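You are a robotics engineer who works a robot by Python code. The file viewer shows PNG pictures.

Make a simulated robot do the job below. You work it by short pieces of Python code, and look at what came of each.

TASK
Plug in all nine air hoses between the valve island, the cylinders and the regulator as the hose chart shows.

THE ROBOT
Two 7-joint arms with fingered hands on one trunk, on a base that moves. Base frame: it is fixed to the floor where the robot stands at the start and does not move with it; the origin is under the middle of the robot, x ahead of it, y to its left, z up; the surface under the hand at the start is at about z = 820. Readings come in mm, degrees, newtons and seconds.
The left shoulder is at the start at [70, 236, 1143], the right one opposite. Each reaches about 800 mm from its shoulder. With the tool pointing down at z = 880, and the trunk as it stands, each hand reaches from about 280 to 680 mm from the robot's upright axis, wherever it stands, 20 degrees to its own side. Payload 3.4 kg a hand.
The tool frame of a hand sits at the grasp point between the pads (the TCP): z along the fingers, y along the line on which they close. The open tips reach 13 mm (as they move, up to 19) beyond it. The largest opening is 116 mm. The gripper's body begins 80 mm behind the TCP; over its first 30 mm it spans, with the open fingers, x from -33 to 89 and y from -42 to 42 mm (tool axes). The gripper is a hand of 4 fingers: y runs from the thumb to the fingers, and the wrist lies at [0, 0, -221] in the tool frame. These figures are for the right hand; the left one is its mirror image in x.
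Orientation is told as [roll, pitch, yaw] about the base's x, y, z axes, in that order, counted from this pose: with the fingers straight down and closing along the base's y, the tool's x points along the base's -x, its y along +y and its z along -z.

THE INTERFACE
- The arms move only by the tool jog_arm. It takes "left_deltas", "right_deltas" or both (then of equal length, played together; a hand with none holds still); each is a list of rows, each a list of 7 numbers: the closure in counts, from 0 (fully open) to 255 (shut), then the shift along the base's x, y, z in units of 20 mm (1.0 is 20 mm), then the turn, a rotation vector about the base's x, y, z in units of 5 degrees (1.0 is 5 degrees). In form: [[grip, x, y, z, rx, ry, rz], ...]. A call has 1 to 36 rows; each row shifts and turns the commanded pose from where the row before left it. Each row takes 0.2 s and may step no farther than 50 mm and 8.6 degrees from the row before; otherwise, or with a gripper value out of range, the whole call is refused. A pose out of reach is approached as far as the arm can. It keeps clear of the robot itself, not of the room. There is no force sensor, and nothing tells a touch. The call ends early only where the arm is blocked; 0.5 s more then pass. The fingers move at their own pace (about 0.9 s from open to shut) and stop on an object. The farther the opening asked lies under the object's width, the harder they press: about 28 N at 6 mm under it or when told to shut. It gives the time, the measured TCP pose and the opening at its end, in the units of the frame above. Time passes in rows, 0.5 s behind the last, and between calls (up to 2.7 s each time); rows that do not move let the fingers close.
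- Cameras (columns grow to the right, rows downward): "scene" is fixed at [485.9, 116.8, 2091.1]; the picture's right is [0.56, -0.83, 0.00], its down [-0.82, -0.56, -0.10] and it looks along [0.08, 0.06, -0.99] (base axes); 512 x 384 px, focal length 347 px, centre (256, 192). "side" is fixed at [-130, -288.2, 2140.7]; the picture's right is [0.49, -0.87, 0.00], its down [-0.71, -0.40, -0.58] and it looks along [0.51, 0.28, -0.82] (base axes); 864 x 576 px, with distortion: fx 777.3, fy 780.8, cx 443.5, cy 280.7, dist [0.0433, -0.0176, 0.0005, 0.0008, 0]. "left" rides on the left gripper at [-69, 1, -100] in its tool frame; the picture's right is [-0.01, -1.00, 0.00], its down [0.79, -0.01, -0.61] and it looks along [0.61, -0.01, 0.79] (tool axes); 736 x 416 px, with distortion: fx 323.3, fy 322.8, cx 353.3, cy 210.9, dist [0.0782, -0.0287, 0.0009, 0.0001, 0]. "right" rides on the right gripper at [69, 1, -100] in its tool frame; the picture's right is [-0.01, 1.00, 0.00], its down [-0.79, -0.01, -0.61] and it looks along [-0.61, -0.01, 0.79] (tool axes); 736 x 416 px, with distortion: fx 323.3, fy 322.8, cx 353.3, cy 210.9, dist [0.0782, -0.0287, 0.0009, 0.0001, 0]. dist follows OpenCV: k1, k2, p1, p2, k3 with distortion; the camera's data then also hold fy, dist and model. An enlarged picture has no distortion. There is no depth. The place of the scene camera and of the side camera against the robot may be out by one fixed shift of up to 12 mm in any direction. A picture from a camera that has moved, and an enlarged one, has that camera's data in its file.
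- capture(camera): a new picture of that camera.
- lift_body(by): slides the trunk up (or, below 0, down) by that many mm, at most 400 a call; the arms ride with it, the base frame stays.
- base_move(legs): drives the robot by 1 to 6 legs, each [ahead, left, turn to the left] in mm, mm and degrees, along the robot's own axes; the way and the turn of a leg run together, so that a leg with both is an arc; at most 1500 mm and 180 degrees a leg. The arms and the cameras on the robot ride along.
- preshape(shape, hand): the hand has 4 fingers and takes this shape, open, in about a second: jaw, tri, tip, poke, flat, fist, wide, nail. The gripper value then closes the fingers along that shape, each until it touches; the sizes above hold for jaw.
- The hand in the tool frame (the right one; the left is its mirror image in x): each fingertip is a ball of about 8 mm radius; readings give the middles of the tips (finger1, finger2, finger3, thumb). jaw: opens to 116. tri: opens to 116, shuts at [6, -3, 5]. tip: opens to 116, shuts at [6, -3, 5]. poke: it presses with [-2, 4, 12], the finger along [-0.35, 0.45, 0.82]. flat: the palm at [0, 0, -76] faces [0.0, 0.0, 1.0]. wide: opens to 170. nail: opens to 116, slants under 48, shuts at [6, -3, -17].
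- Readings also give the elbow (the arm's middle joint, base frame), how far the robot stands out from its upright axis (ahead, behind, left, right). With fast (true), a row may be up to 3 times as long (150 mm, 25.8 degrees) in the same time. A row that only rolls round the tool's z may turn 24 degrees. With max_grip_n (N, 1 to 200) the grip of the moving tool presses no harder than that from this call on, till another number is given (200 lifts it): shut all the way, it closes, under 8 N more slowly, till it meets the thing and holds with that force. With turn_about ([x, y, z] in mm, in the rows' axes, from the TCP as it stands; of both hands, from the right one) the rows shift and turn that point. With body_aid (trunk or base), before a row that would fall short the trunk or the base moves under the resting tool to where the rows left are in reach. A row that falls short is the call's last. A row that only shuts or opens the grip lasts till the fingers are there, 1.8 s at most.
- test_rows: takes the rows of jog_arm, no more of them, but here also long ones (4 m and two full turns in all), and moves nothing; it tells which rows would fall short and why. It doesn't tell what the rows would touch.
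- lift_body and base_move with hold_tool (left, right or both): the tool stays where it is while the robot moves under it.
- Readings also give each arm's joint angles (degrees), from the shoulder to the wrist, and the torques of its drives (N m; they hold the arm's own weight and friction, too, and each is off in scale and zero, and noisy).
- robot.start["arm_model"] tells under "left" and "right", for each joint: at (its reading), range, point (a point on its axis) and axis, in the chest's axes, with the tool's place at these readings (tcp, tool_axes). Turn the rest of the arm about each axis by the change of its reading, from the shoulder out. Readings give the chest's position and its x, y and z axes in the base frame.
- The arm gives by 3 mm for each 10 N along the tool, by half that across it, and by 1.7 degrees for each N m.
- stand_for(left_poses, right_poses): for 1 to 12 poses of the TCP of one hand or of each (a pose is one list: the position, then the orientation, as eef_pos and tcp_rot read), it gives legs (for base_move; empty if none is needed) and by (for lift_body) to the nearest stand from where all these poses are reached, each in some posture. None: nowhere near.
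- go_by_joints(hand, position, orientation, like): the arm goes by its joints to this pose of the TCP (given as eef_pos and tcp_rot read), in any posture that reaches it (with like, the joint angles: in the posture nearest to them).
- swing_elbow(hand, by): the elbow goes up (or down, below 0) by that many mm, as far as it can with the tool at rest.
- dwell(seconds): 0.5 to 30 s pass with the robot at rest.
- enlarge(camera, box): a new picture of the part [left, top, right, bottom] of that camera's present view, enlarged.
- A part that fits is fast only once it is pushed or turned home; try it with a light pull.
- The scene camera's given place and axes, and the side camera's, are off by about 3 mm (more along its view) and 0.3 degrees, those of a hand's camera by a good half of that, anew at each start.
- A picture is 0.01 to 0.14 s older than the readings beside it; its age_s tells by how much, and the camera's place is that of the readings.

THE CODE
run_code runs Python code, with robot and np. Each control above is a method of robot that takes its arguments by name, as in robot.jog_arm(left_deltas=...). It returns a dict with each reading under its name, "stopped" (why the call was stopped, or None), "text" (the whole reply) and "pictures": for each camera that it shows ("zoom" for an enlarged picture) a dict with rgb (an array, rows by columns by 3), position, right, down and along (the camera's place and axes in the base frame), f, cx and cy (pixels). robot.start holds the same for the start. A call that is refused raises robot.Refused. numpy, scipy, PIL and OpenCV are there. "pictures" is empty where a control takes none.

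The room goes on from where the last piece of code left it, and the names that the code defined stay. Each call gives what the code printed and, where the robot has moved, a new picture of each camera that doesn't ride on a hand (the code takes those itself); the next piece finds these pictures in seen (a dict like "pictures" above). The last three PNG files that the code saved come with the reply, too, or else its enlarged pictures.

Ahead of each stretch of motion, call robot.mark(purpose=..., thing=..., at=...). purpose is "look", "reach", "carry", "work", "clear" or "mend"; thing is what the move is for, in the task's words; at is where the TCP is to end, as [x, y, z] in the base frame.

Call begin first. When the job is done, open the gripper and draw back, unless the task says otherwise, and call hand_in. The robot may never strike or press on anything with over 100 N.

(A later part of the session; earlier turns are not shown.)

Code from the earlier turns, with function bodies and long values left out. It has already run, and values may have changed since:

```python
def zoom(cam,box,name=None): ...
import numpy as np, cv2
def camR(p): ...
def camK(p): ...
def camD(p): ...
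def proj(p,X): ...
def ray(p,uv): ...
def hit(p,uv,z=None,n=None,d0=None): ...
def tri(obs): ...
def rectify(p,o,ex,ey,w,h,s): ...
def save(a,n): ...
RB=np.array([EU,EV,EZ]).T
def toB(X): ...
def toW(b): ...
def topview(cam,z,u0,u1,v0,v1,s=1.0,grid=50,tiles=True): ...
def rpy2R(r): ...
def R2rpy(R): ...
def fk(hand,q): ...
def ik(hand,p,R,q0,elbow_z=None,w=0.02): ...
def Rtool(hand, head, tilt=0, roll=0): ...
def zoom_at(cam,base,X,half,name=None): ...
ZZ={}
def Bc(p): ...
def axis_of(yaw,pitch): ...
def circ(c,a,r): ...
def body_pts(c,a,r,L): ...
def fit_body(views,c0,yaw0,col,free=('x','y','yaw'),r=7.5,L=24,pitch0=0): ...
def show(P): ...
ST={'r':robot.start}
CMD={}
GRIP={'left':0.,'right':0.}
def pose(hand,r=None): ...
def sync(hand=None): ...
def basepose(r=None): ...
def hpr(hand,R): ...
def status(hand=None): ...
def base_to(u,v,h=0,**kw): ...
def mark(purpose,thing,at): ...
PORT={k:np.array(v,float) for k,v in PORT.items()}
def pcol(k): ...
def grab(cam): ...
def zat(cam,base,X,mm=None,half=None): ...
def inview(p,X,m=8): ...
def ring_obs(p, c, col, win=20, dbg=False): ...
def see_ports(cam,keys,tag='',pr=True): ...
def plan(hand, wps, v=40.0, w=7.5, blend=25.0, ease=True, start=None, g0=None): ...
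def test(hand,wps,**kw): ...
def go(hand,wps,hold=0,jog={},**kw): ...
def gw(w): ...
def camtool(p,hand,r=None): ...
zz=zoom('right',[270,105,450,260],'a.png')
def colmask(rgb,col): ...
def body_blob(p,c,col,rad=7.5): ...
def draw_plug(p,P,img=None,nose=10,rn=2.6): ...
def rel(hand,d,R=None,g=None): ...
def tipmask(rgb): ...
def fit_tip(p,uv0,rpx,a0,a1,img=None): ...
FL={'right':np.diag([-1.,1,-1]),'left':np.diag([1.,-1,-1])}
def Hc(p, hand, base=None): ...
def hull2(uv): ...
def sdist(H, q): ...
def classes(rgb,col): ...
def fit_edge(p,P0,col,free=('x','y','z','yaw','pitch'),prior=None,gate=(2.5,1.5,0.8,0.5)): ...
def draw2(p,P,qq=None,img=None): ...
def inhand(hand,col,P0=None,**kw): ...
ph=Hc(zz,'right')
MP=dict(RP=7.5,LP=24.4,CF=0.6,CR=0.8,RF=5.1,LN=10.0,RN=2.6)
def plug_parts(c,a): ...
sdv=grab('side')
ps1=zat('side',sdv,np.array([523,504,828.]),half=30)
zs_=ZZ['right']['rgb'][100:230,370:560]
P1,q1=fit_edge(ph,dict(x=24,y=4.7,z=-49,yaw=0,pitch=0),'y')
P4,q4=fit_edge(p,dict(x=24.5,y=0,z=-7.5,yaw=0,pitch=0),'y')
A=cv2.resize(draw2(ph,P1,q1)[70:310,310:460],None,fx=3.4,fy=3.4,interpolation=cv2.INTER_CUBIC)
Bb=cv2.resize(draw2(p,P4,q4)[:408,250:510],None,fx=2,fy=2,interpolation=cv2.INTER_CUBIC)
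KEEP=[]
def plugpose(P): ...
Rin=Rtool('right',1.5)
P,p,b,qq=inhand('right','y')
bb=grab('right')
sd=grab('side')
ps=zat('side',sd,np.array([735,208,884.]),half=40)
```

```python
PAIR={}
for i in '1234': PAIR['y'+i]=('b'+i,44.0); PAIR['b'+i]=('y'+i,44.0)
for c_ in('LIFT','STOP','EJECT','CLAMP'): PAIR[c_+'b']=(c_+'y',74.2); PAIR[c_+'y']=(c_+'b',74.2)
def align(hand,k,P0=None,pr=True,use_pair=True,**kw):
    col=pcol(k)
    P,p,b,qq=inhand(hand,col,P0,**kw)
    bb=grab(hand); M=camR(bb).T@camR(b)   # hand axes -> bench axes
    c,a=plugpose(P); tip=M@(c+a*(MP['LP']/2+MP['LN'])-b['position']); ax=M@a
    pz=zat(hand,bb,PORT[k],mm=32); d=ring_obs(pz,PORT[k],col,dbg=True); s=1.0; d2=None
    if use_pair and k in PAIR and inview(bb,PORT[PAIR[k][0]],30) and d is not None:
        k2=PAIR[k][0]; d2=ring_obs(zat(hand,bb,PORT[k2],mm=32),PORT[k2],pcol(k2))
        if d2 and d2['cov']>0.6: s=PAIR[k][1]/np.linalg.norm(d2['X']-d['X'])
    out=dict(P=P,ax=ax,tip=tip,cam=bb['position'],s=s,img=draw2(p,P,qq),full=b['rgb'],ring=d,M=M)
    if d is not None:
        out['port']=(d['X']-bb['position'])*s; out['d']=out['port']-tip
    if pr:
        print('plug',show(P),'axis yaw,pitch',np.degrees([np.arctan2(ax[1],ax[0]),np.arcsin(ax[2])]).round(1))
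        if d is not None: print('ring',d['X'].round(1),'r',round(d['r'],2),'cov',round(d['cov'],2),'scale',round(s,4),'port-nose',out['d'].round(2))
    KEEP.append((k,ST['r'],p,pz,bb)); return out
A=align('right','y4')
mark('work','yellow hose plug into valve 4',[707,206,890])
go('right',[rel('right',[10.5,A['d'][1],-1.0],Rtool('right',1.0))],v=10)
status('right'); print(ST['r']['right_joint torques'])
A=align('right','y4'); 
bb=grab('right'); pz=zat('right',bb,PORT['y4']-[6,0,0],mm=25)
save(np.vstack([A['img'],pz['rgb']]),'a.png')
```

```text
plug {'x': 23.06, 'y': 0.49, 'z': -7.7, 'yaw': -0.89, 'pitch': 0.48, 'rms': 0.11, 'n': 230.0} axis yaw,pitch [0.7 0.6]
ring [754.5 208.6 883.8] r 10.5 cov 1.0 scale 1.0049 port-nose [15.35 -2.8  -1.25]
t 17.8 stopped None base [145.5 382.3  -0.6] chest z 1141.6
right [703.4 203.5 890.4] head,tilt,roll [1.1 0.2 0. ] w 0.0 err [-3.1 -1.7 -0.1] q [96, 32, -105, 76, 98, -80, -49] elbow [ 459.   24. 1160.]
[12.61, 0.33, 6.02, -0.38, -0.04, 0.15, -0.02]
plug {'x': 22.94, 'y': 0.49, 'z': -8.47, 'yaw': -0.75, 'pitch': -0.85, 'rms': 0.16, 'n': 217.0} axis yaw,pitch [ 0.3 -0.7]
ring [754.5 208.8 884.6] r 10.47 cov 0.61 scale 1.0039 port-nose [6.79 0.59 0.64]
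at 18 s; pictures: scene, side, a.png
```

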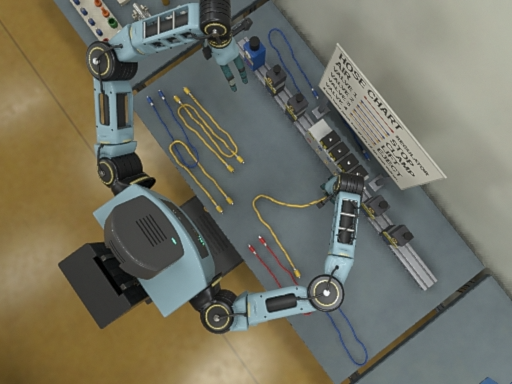

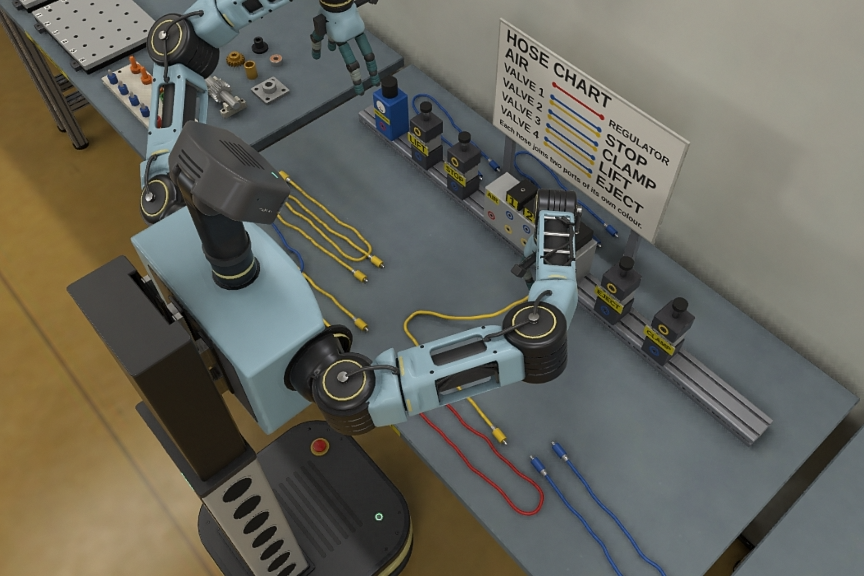

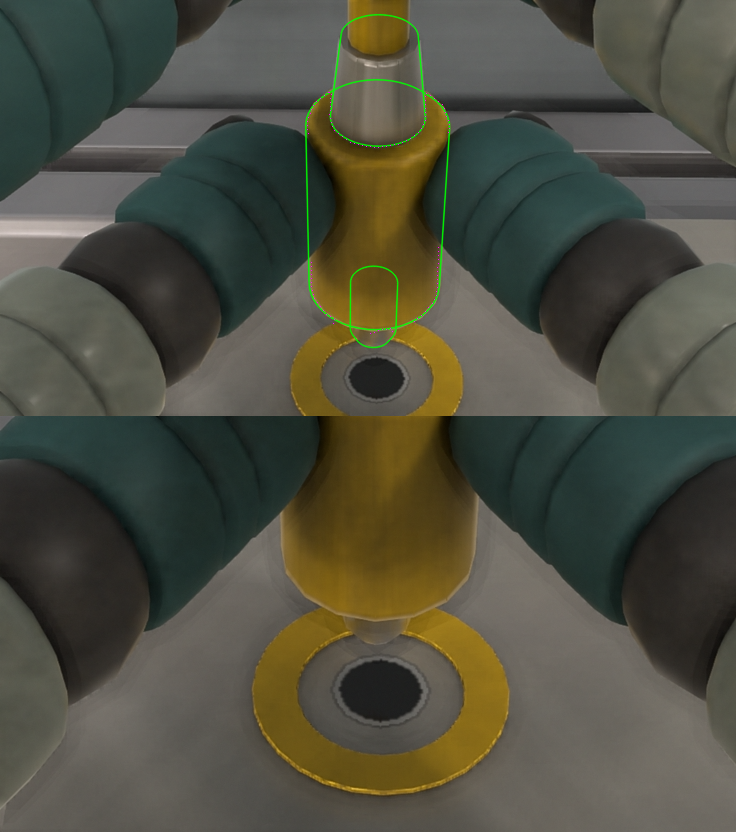

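```python
def look(hand,k,name='a.png',extra=None):
    b=Hc(grab(hand),hand); p=Hc(zat(hand,b,np.array([26.,0,-7]),mm=42),hand); KEEP.append((k,ST['r'],p,b))
    ims=[p['rgb']]+([extra] if extra is not None else [])
    save(np.vstack(ims),name); return p,b
def tq(hand): return np.array(ST['r'][hand+'_joint torques'])
def force(hand,t0):
    # least-squares TCP force (bench axes) from the change of the drive torques
    q=np.array(ST['r'][hand+'_joint angles']); P,R,pts,axs=fk(hand,q); J=np.cross(axs,P-pts)/1000.
    Ca=np.array(ST['r']['chest axes']).T; w=np.array([1,1,1,1,3,3,3.])
    F=np.linalg.lstsq(J*w[:,None],(tq(hand)-t0)*w,rcond=None)[0]; return toB(Ca@F).round(1)
t0=tq('right')
go('right',[rel('right',[3,0.5,-0.3]),rel('right',[15.5,0.5,-0.3])],v=4,blend=1)
status('right'); print(ST['r']['right_fingertips'],tq('right'),force('right',t0))
A=align('right','y4',use_pair=False); d2=see_ports('right',['b4'],'in'); print(A['cam'])
p,b=look('right','y4 in',extra=A['img'])
```

```text
t 19.2 stopped None base [145.3 382.2  -0.6] chest z 1143.2
right [717.1 205.6 892.9] head,tilt,roll [ 1.1 -0.1 -0.1] w 0.0 err [-4.9 -0.1  2.7] q [95, 29, -104, 70, 99, -81, -52] elbow [ 465.   39. 1159.]
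[[19.0, 8.9, 5.3], [-18.9, 13.1, 5.8], [-19.4, -11.7, 5.3], [19.3, -6.7, 5.7]] [14.87  0.05  6.87 -2.88 -1.36  1.87 -0.06] [10.   0.5 -0.7]
plug {'x': 20.63, 'y': 0.26, 'z': -7.28, 'yaw': -1.32, 'pitch': -0.2, 'rms': 0.13, 'n': 219.0} axis yaw,pitch [-0.2 -0.2]
ring [754.5 208.2 884.7] r 10.45 cov 0.64 scale 1.0 port-nose [-4.27  0.29 -0.84]
right b4 [754.5 208.3 928.4] 10.38 1.0
[647.57744686 204.57619685 993.        ]
at 19 s; pictures: scene, side, a.png
```

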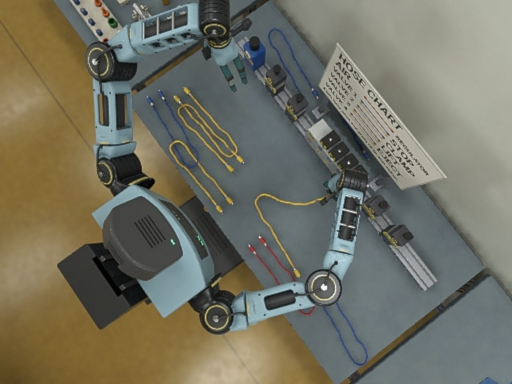

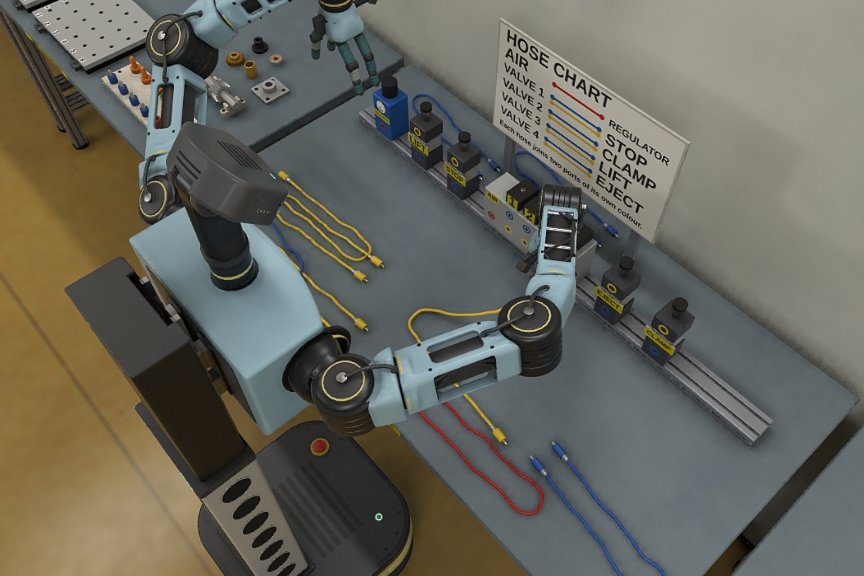

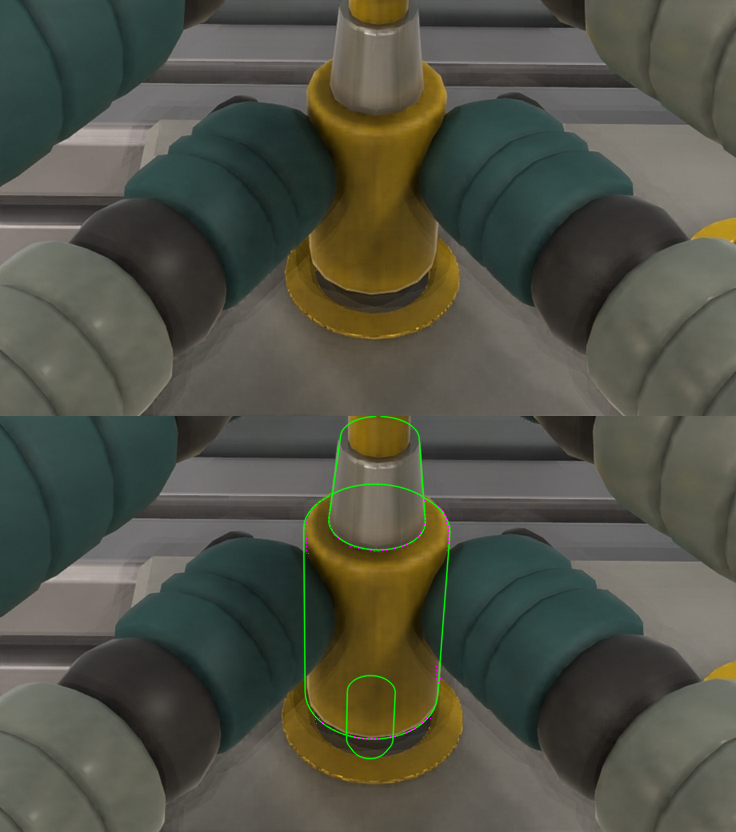

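```python
go('right',[rel('right',[6,0,-0.3])],v=3,blend=1)
status('right'); print(ST['r']['right_fingertips'],tq('right'),force('right',t0))
A=align('right','y4',use_pair=False); d2=see_ports('right',['b4'],'in'); print(A['cam'])
p,b=look('right','y4 in',extra=A['img'])
```

```text
t 20.3 stopped None base [145.5 382.3  -0.6] chest z 1142.7
right [721.4 204.1 892.5] head,tilt,roll [ 1.1 -0.1 -0.1] w 0.0 err [-6.6 -1.6  2.6] q [95, 28, -104, 67, 99, -81, -53] elbow [ 468.   43. 1159.]
[[19.0, 8.9, 5.3], [-18.9, 13.1, 5.8], [-19.4, -11.7, 5.3], [19.3, -6.7, 5.7]] [15.28  0.21  6.82 -3.15 -1.65  2.42 -0.12] [12.7  0.7 -1.4]
plug {'x': 9.92, 'y': -0.22, 'z': 7.84, 'yaw': -2.16, 'pitch': -19.38, 'rms': 0.24, 'n': 114.0} axis yaw,pitch [ -1.1 -19.5]
right b4 [754.5 208.4 928.8] 10.38 1.0
[652.94993887 204.94542524 993.3       ]
at 20 s; pictures: scene, side, a.png
```

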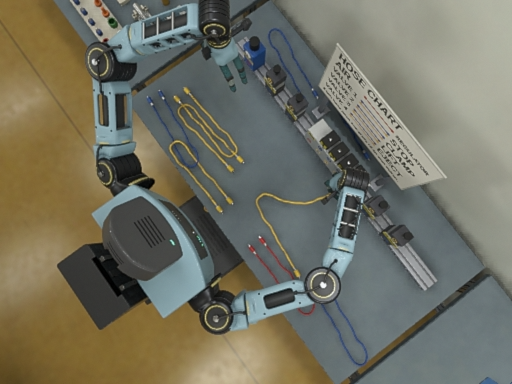

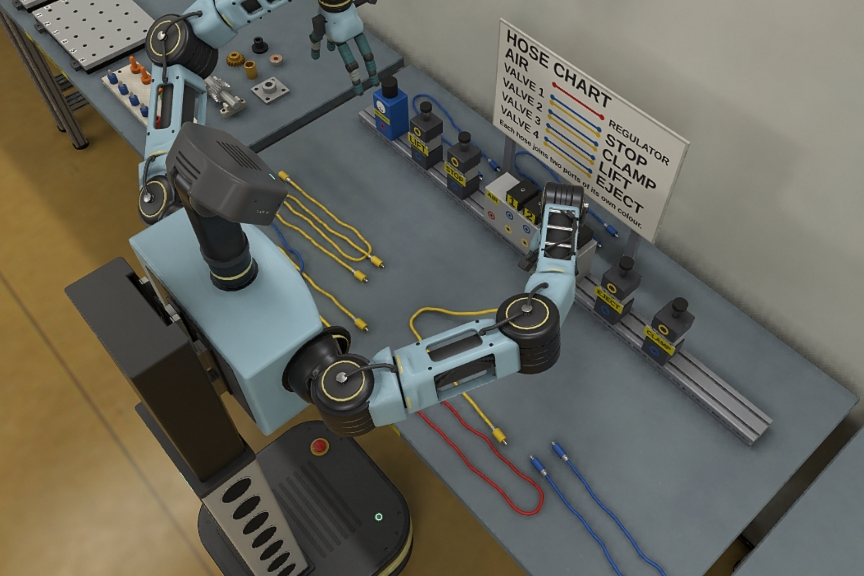

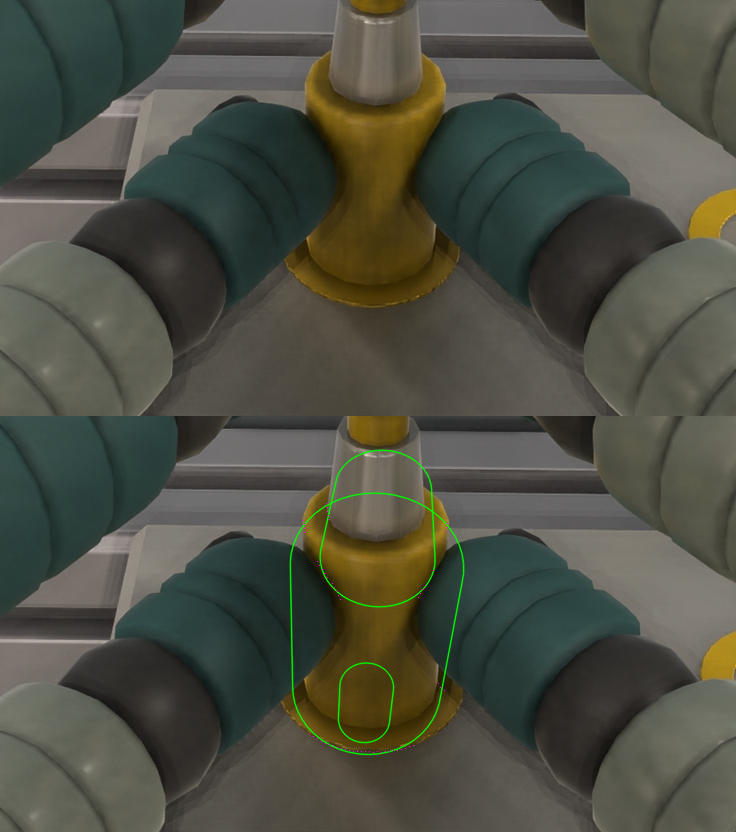

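```python
go('right',[rel('right',[2.2,0,0])],v=3,blend=1)
status('right'); print(tq('right'),force('right',t0))
d2=see_ports('right',['b4'],'in'); p1,b=look('right','y4 in')
go('right',[rel('right',[-6.5,0,0])],v=3,blend=1)
status('right'); print(tq('right'),force('right',t0))
d2=see_ports('right',['b4'],'in'); p2,b=look('right','y4 pull',extra=p1['rgb'])
```

```text
t 21.0 stopped None base [145.4 382.3  -0.6] chest z 1144.0
right [722.5 205.1 892.6] head,tilt,roll [ 1.2 -0.2 -0.1] w 0.0 err [-7.7 -0.6  2.7] q [95, 27, -104, 66, 99, -81, -54] elbow [ 468.   45. 1157.]
[16.32  0.8   7.21 -4.47 -2.25  2.81 -0.08] [15.9 -0.5 -0.7]
right b4 [754.5 210.  930.8] 10.23 1.0
t 22.1 stopped None base [145.6 382.2  -0.6] chest z 1142.9
right [721.8 204.  891.3] head,tilt,roll [1.2 0.2 0. ] w 0.0 err [-1.9 -1.7  1.4] q [95, 28, -104, 69, 98, -81, -52] elbow [ 466.   39. 1157.]
[13.87  0.29  5.7  -1.4  -0.59  0.81 -0.02] [ 4.  -0.2 -0.2]
right b4 [754.5 208.2 929.3] 10.36 1.0
at 22 s; pictures: scene, side, a.png
```

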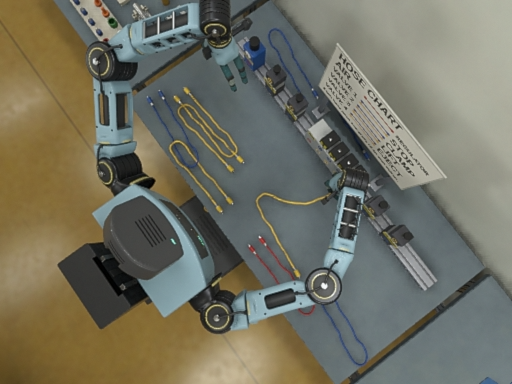

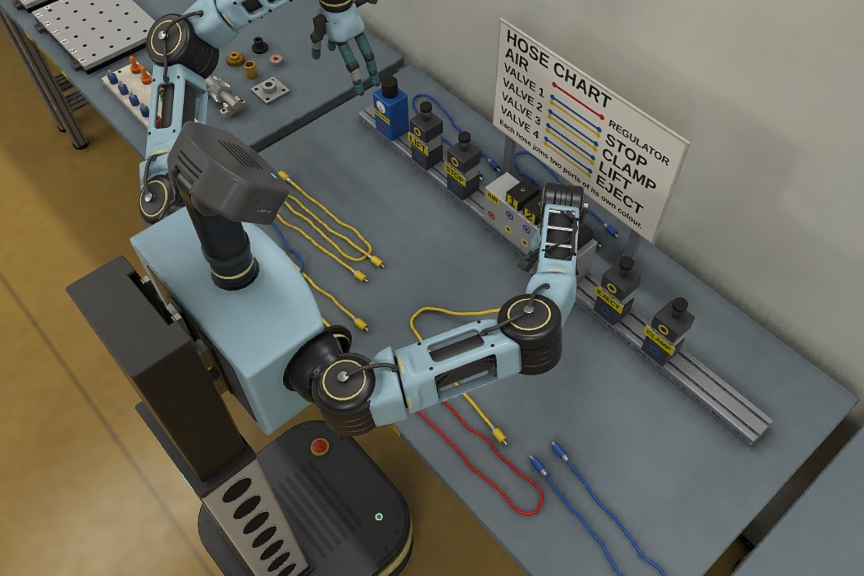

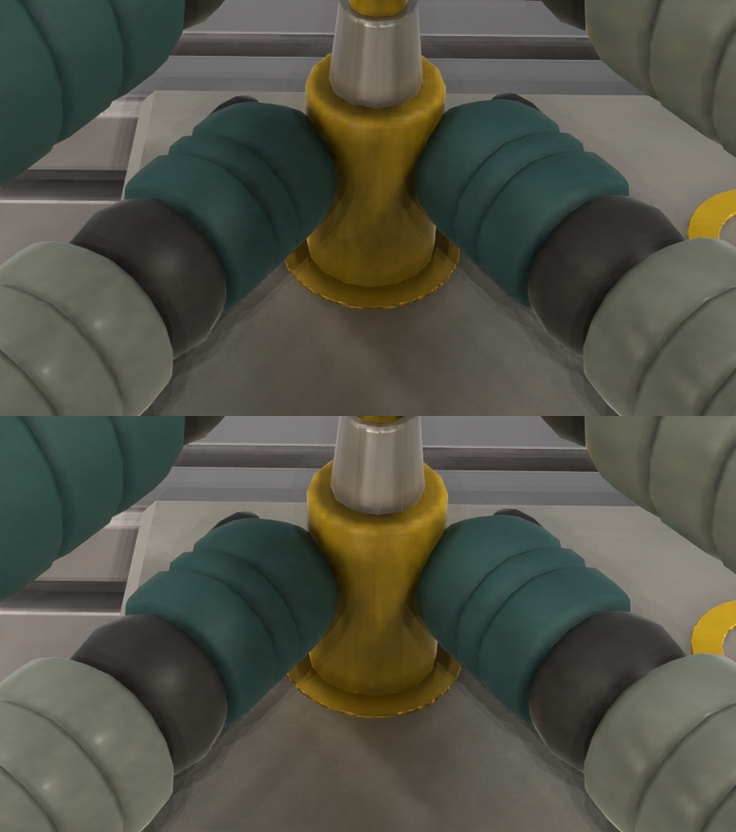

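```python
go('right',[rel('right',[-4.5,0,0])],v=3,blend=1)
status('right'); print(tq('right'),force('right',t0))
d2=see_ports('right',['b4'],'in'); p3,b=look('right','y4 pull',extra=p2['rgb'])
```

```text
t 23.1 stopped None base [145.6 382.2  -0.6] chest z 1142.3
right [719.2 203.3 892.4] head,tilt,roll [1.2 0.5 0.1] w 0.0 err [-0.  -2.4  2.5] q [95, 30, -104, 70, 98, -80, -52] elbow [ 465.   36. 1156.]
[ 1.163e+01  5.100e-01  4.800e+00  2.300e-01  4.200e-01 -7.800e-01
 -1.000e-02] [-4.5 -1.2 -0.1]
right b4 [754.5 208.8 928.3] 10.39 1.0
at 23 s; pictures: scene, side, a.png
```

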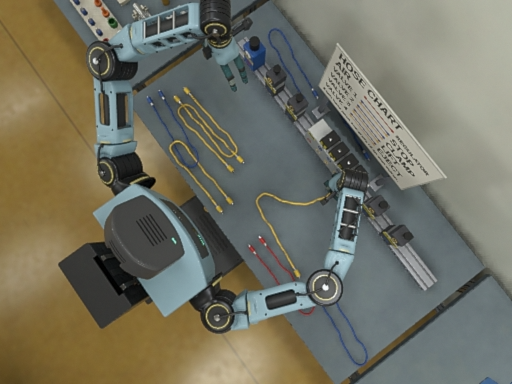

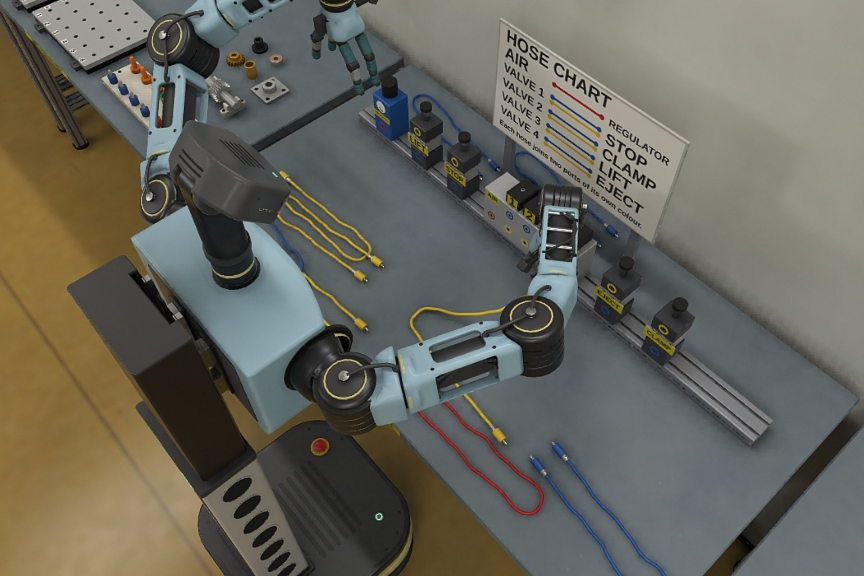

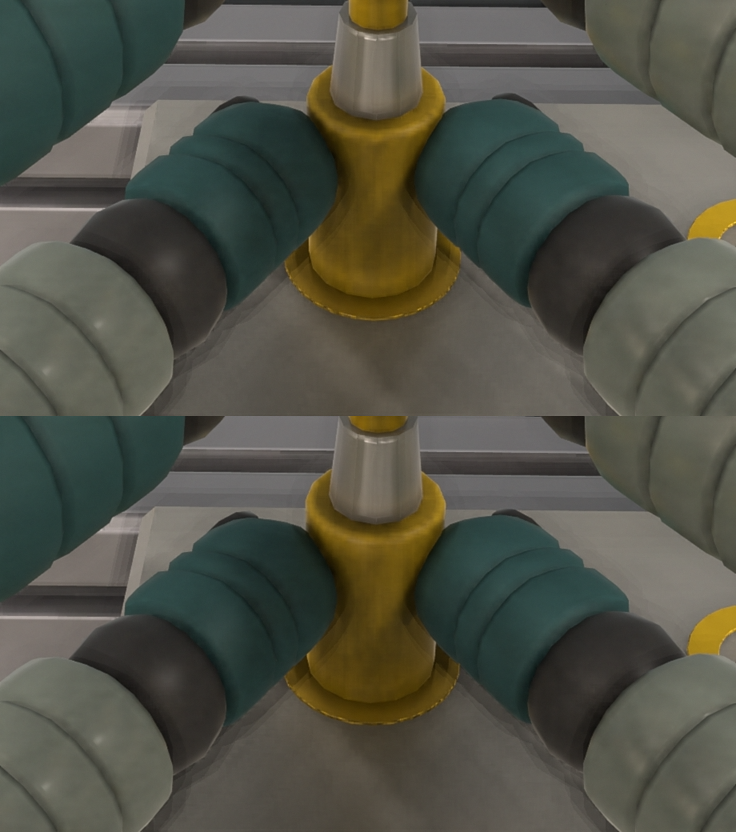

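```python
CMD['right']=(CMD['right'][0]+[-2,-1.5,1.0],CMD['right'][1])
def refine(hand,k=0.3):
    p,R=pose(hand); bb=grab(hand)
    pc=bb['position']-R@np.array([69. if hand=='right' else -69.,1,-101.2])
    e=(p+pc)/2-CMD[hand][0]; CMD[hand]=(CMD[hand][0]+k*e,CMD[hand][1]); return e.round(1)
XG=25.0; TILT=1.0; ZPL=828.0
def hover_pose(hand,c,yaw,z=872.):
    a=axis_of(yaw,0); p=np.array([c[0],c[1],z])-XG*a; return p,Rtool(hand,yaw,TILT)
def on_table(hand,c,yaw,col):
    # plug measured by the hand camera, placed with the believed hand pose
    t,R=CMD[hand]; Rm=pose(hand)[1]; M=Rm@FL[hand]
    b=Hc(grab(hand),hand)
    def toBench(q):
        q=dict(q); q['position']=t+M@q['position']
        for k in('right','down','along'): q[k]=M@q[k]
        return q
    c=np.array([c[0],c[1],ZPL]); p=toBench(Hc(zat(hand,b,(c-t)@M,mm=45),hand))
    P=fit_body([p],c,yaw,col,('x','y','yaw'),r=7.5,L=23.7)
    Pz=fit_body([p],c,yaw,col,('x','y','z','yaw'),r=7.5,L=23.7)
    print('plug',show(P),'free z',round(Pz['z'],1)); KEEP.append(('table',ST['r'],p))
    save(np.vstack([b['rgb'],draw_plug(p,P,nose=9)]),'a.png')
    return P
def release_path(hand,w=25):
    p,R=CMD[hand]
    ST['r']=robot.jog_arm(**{hand+'_deltas':[[float(gw(w)),0,0,0,0,0,0]]}); GRIP[hand]=gw(w)
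hp,hR=hover_pose('right',[409.5,217.5],91.8)
p0,R0_=CMD['right']
wps=[(p0+[-8,0,22],R0_,gw(26)),(p0+[-70,0,50],None,gw(34)),([450,195,925],hR),(hp,hR)]
test('right',wps,v=38)
```

```text
18 rows: right hand would fall short: row 17, 18 (row 17: joint 4 at its end (1 is at the shoulder); short by 37.0 mm and 0.0 degrees; the last pose is in reach with the trunk moved by 100.0 mm; with body_aid the robot looks for a place from which the rows are in reach)
right fingertips at the last pose, as now bent (base frame): [[436.0, 33.0, 866.0], [443.0, 71.0, 867.0], [466.0, 63.0, 867.0], [451.0, 28.0, 866.0]]
at 23 s; pictures: scene, side
```

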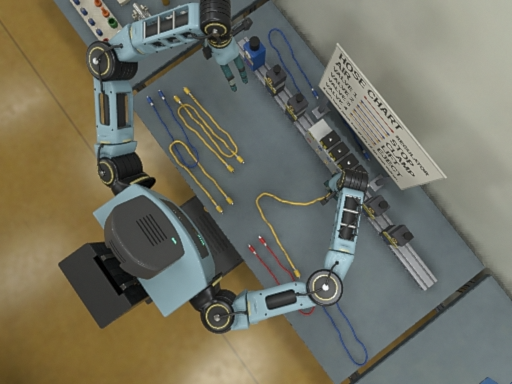

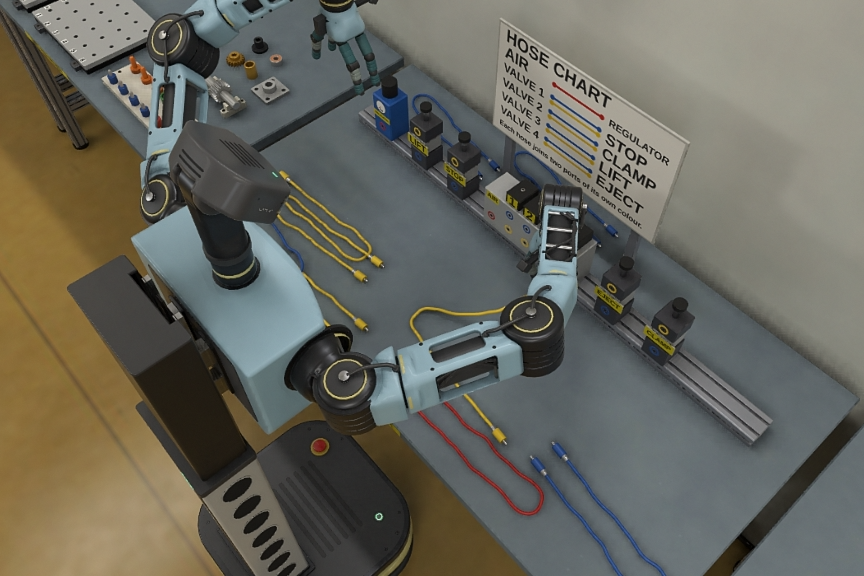

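```python
def lift(by):
    z0={h:CMD[h] for h in CMD}; ST['r']=robot.lift_body(by=by)
    for h in CMD: CMD[h]=(z0[h][0]+[0,0,by],z0[h][1])
def let_go(hand,wps,w=25,**kw):
    rows,end,g,_=plan(hand,wps,g0=gw(w),**kw); rows=[[float(gw(w)),0,0,0,0,0,0]]+rows
    for i in range(0,len(rows),36):
        r=robot.jog_arm(**{hand+'_deltas':rows[i:i+36]}); ST['r']=r
        if r['stopped']: print('STOPPED',r['stopped']); sync(hand); GRIP[hand]=g; return r
    CMD[hand]=end; GRIP[hand]=g; return r
mark('clear','yellow hose plug',[711,204,1010])
let_go('right',[rel('right',[-8,0,10])],v=12)
lift(110); status()
mark('reach','red hose plug',hp)
wps=[([470,195,935],hR,gw(34)),(hp,hR)]
r=test('right',wps,v=40)
if 'every row' in r['text']:
    go('right',wps,v=40); status('right'); print(refine('right',0.5),tq('right'))
    P=on_table('right',[409.5,217.5],91.8,'r')
    sd=grab('side'); ps=zat('side',sd,np.array([745,208,884.]),half=30); save(ps['rgb'],'b.png')
```

```text
t 26.8 stopped None base [145.5 382.3  -0.6] chest z 1252.9
left [ 618.8  669.1 1290.7] head,tilt,roll [1.797e+02 1.000e-01 1.000e-01] w 115.8 err [ 0.9 -1.1  0.4] q [128, 49, -97, 80, -68, 115, -55] elbow [ 380.  804. 1372.]
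right [ 709.7  204.2 1011. ] head,tilt,roll [ 1. -0.  0.] w 26.0 err [ 0.5 -0.   0.1] q [97, 31, -105, 74, 99, -81, -50] elbow [ 462.   25. 1279.]
16 rows: every row is in reach
right fingertips at the last pose, as now bent (base frame): [[426.0, 36.0, 868.0], [436.0, 72.0, 868.0], [476.0, 60.0, 868.0], [465.0, 24.0, 867.0]]
t 30.5 stopped None base [145.5 382.3  -0.6] chest z 1254.0
right [410.  191.5 872.6] head,tilt,roll [91.8  1.2  0.2] w 33.9 err [-0.3 -1.   0.6] q [85, 62, -125, 139, 57, -66, -97] elbow [ 360.  -84. 1224.]
[0.5 0.2 1. ] [ 5.57  1.05  3.98  2.9  -0.04  0.15 -0.01]
plug {'x': 412.27, 'y': 216.17, 'z': 828.0, 'yaw': 91.63, 'pitch': 0.0, 'r': 7.5, 'L': 23.7, 'rms': 0.21} free z 826.8
at 30 s; pictures: scene, side, a.png, b.png
```

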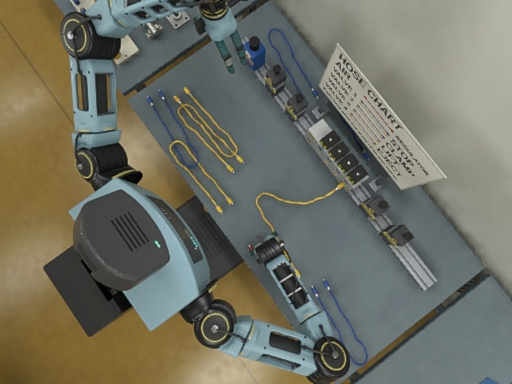

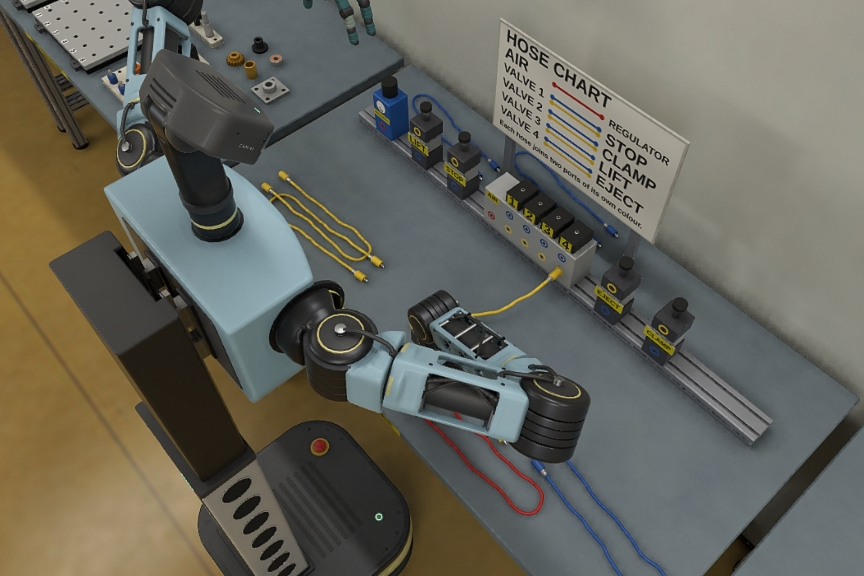

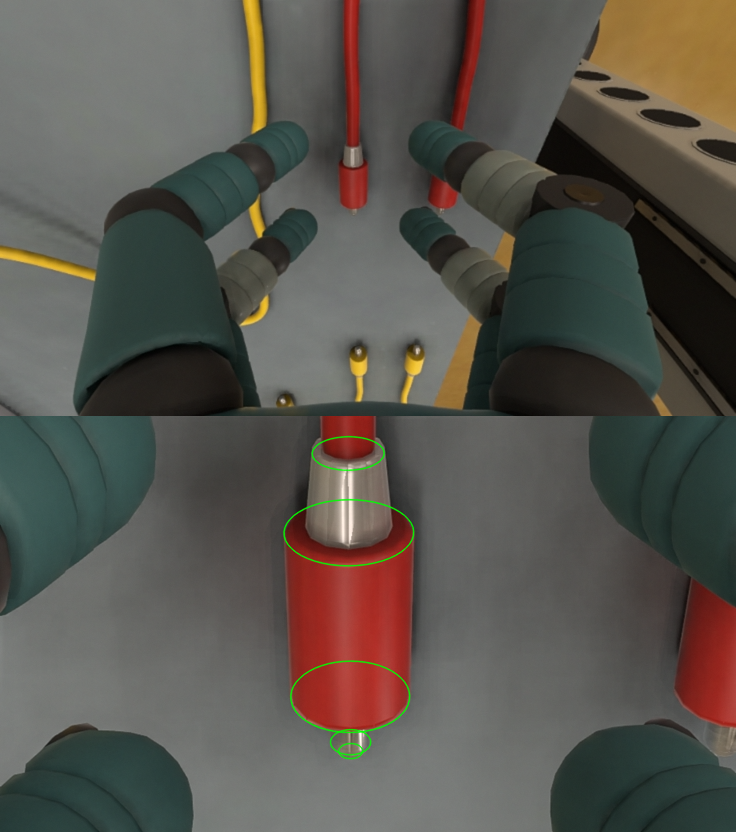

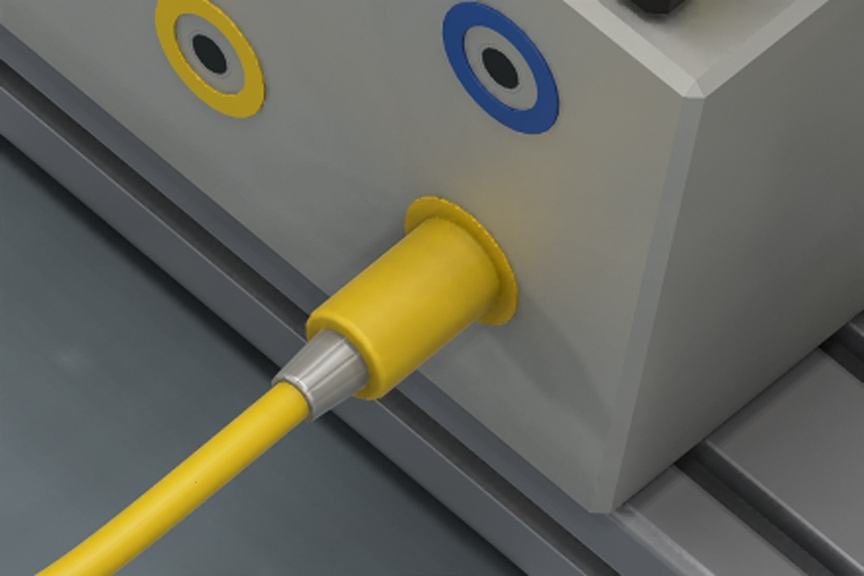

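```python
def descend(hand,P,z=832.0,w=31,close=True):
    g,R=hover_pose(hand,[P['x'],P['y']],P['yaw'],z)
    t0=tq(hand)
    rows,end,gg,_=plan(hand,[(g+[0,0,18],R,gw(w)),(g,R)],v=18,blend=6)
    if close: rows+=[[255.,0,0,0,0,0,0]]; gg=255.
    ST['r']=robot.jog_arm(**{hand+'_deltas':rows}); CMD[hand]=end; GRIP[hand]=gg
    if ST['r']['stopped']: print('STOPPED',ST['r']['stopped'])
    status(hand); print(ST['r'][hand+'_fingertips'],'F',force(hand,t0))
mark('reach','red hose plug',[413,191,832])
descend('right',P,close=False)
Pn,p,b,qq=inhand('right','r'); print(show(Pn)); KEEP.append(('red flat',ST['r'],p,b))
bb=grab('right'); print(bb['position'])
save(np.vstack([b['rgb'],draw2(p,Pn,qq)]),'a.png')
```

```text
t 31.7 stopped None base [145.5 382.3  -0.6] chest z 1252.5
right [412.4 191.5 834.2] head,tilt,roll [91.8  1.   0. ] w 31.2 err [-0.6  0.3  2.2] q [78, 59, -124, 133, 52, -64, -97] elbow [ 365.  -76. 1203.]
[[19.1, 23.4, 4.5], [-19.0, 22.7, 5.2], [-19.1, -23.9, 4.9], [19.3, -22.4, 4.9]] F [-0.9  0.1 -6.2]
{'x': 24.36, 'y': 0.58, 'z': -5.91, 'yaw': -0.24, 'pitch': 0.15, 'rms': 0.11, 'n': 364.0}
[414.66541254 121.09952785 934.7       ]
at 32 s; pictures: scene, side, a.png
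```

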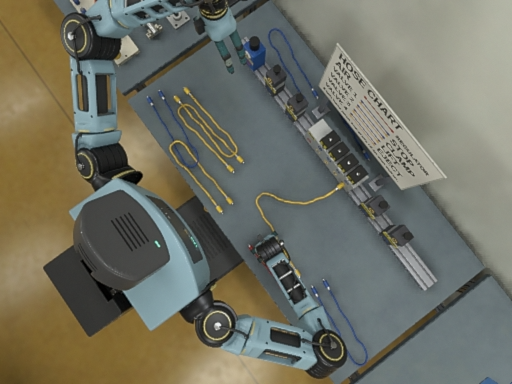

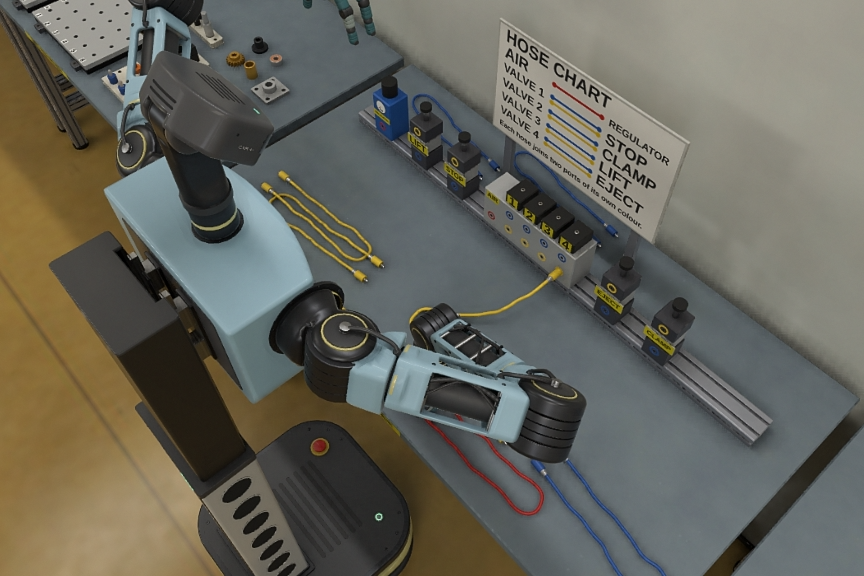

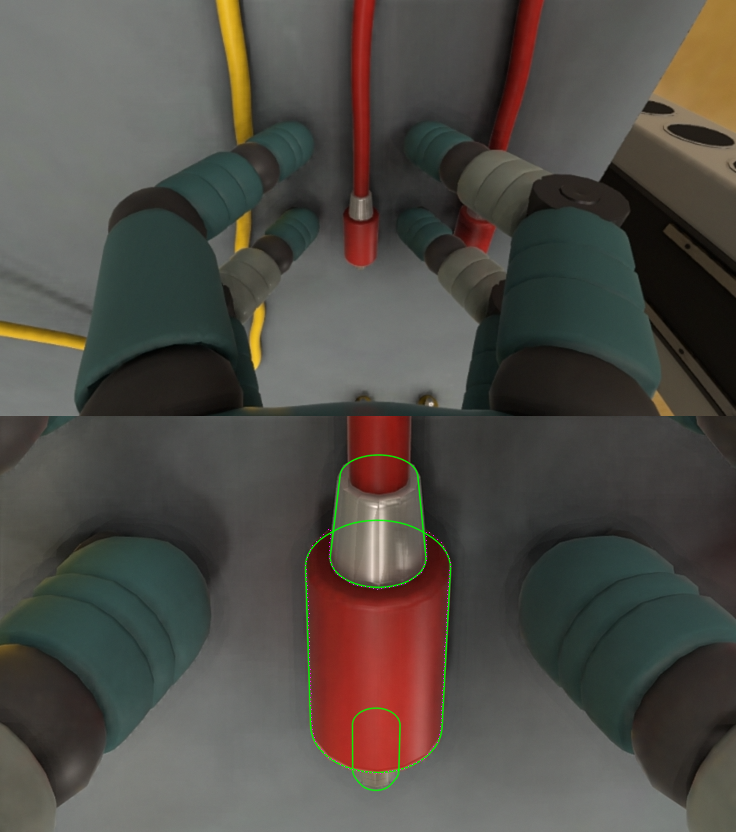

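```python
ST['r']=robot.jog_arm(right_deltas=[[255.,0,0,0.04,0,0,0]],); GRIP['right']=255.; CMD['right']=(CMD['right'][0]+[0,0,0.8],CMD['right'][1])
status('right'); print(ST['r']['right_fingertips'])
Pn,p,b,qq=inhand('right','r'); print(show(Pn)); KEEP.append(('red closed',ST['r'],p,b))
save(np.vstack([b['rgb'],draw2(p,Pn,qq)]),'a.png')
def stand(hand,poses):
    r=robot.stand_for(**{hand+'_poses':[[float(x) for x in list(toW(p))+list(R2rpy(RB@R))] for p,R in poses]}); print(r['text']); return r
def reach_of(hand,p,base=None,cz=None):
    b=basepose() if base is None else base; cz=cz or ST['r']['chest position'][2]
    a=np.radians(b[2]); s=236*(1 if hand=='left' else -1)
    sh=np.array([b[0]+68*np.cos(a)-s*np.sin(a),b[1]+68*np.sin(a)+s*np.cos(a),cz])
    return round(float(np.linalg.norm(np.array(p)+[0,0,221]-sh)))
for bs in[(145,382,0),(185,420,0),(190,450,0),(200,480,0)]:
    print(bs,{k:reach_of('right',PORT[k]+[-28,0,6],bs) for k in('air','y1','y2','y3')},reach_of('right',[363,191,872],bs),reach_of('right',[400,430,872],bs))
```

```text
t 32.6 stopped None base [145.5 382.2  -0.6] chest z 1252.4
right [415.7 191.9 834.9] head,tilt,roll [92.1  0.9 -0.3] w 17.3 err [2.7 0.7 2.1] q [78, 59, -124, 134, 52, -64, -97] elbow [ 365.  -76. 1203.]
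[[19.1, 15.8, 5.1], [-18.6, 13.7, 4.4], [-18.6, -16.3, 3.9], [19.1, -19.4, 5.9]]
{'x': 23.93, 'y': -2.41, 'z': -6.43, 'yaw': -2.05, 'pitch': -0.04, 'rms': 0.17, 'n': 357.0}
(145, 382, 0) {'air': 591, 'y1': 571, 'y2': 556, 'y3': 544} 223 376
(185, 420, 0) {'air': 540, 'y1': 522, 'y2': 509, 'y3': 500} 194 328
(190, 450, 0) {'air': 524, 'y1': 509, 'y2': 498, 'y3': 491} 192 304
(200, 480, 0) {'air': 505, 'y1': 492, 'y2': 484, 'y3': 480} 193 278
at 33 s; pictures: scene, side, a.png
```

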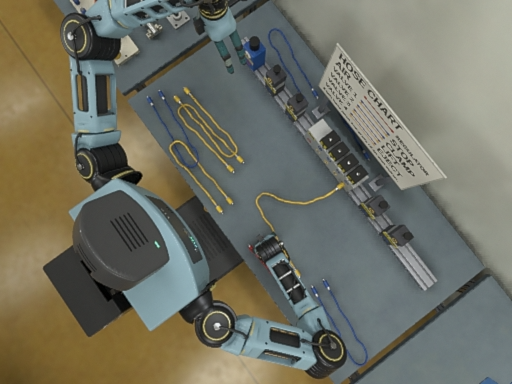

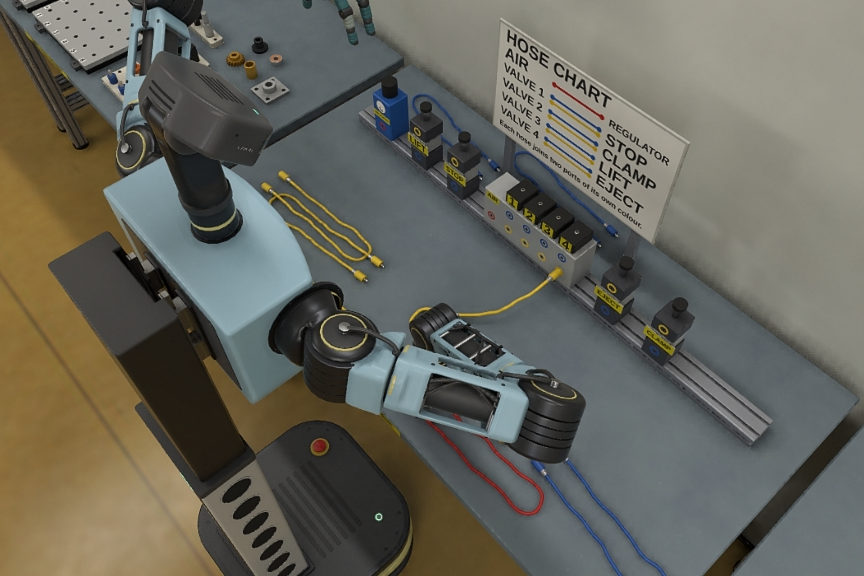

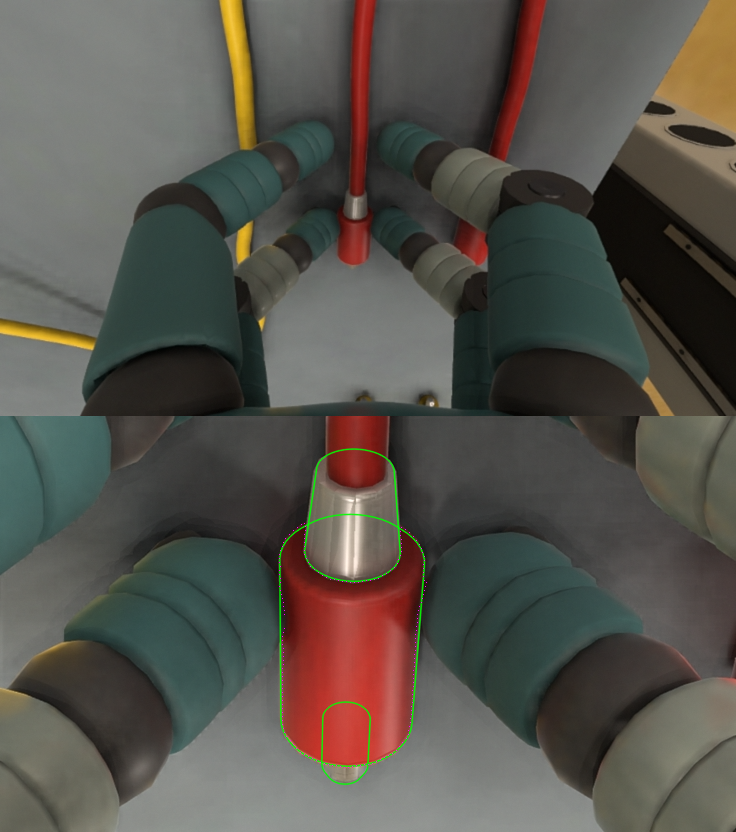

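```python
Pn,p,b,qq=inhand('right','r'); print(show(Pn)); KEEP.append(('red closed',ST['r'],p,b))
im1=draw2(p,Pn,qq)
mark('carry','red hose plug',[696,402,891])
go('right',[rel('right',[4,2,25]),([470,210,960],Rtool('right',65,TILT))],v=30)
status('right'); print(ST['r']['right_fingertips'])
Pn,p,b,qq=inhand('right','r'); print(show(Pn))
save(np.vstack([im1,draw2(p,Pn,qq)]),'a.png')
```

```text
{'x': 22.54, 'y': -2.62, 'z': -6.09, 'yaw': -5.74, 'pitch': -0.62, 'rms': 0.13, 'n': 242.0}
t 35.8 stopped None base [145.5 382.3  -0.6] chest z 1252.4
right [469.2 208.7 959.6] head,tilt,roll [65.1  1.1 -0. ] w 0.2 err [-0.8 -1.3 -0.4] q [90, 60, -106, 137, 78, -78, -78] elbow [ 373.  -80. 1245.]
[[18.1, 8.4, 6.1], [-19.4, 3.4, 2.0], [-18.7, -5.5, 0.4], [19.7, -6.4, 5.9]]
{'x': 52.44, 'y': 4.47, 'z': -57.15, 'yaw': 15.05, 'pitch': -31.86, 'rms': 0.27, 'n': 47.0}
at 36 s; pictures: scene, side, a.png
```

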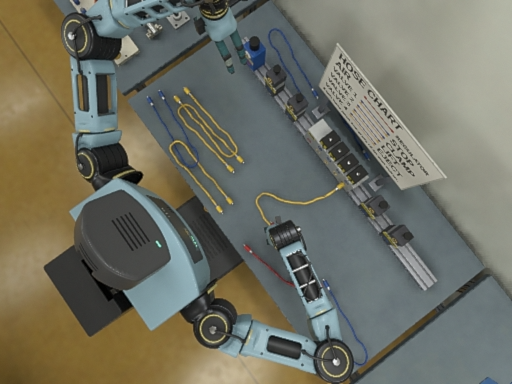

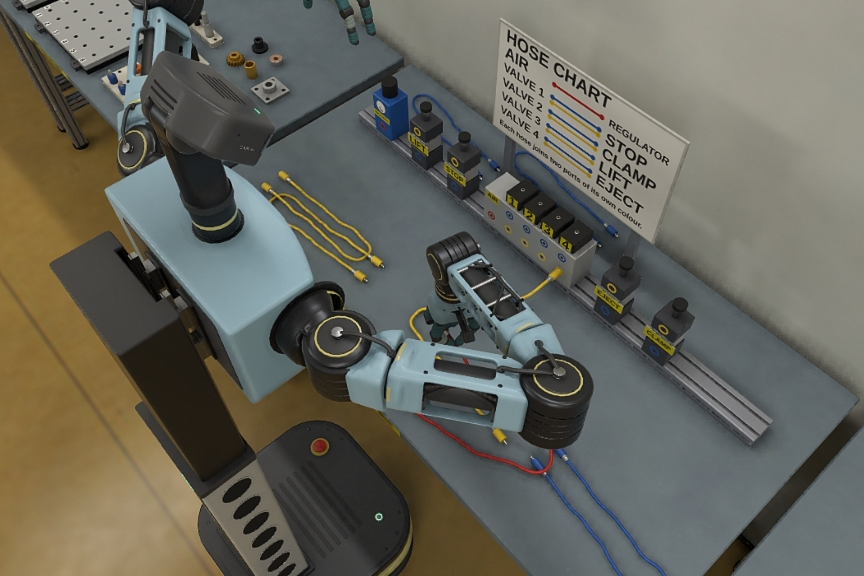

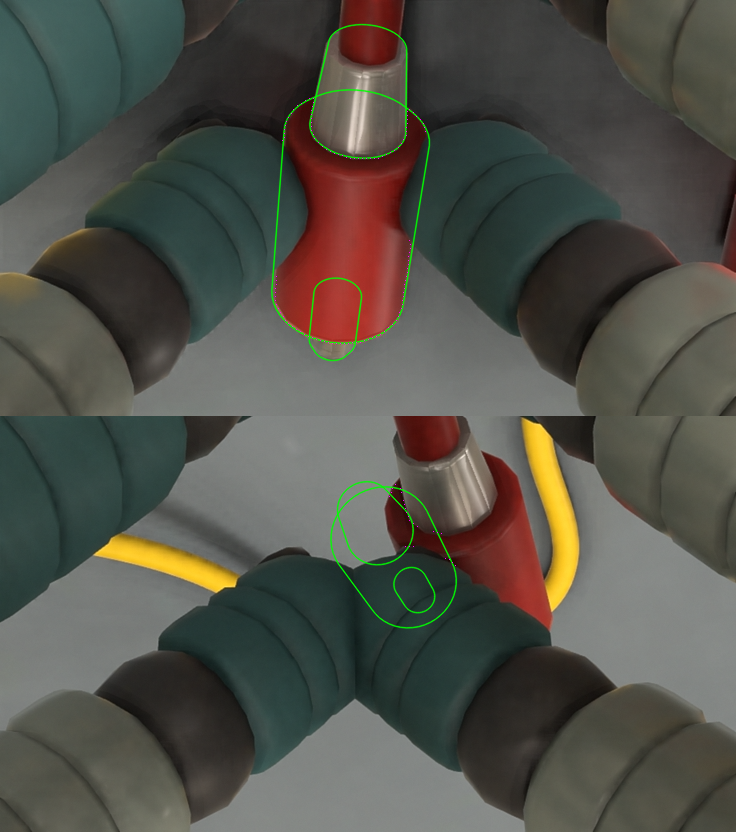

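```python
b=Hc(grab('right'),'right'); p=Hc(zat('right',b,np.array([0.,0,-7]),mm=60),'right')
save(np.vstack([b['rgb'],p['rgb']]),'a.png')
sd=grab('side'); ps=zat('side',sd,np.array([470,215,955.]),half=40); save(ps['rgb'],'b.png')
save(topview('scene',828,300,800,-250,550,0.8,tiles=4),'c.png')
```

```text
at 36 s; pictures: a.png, b.png, c.png
```

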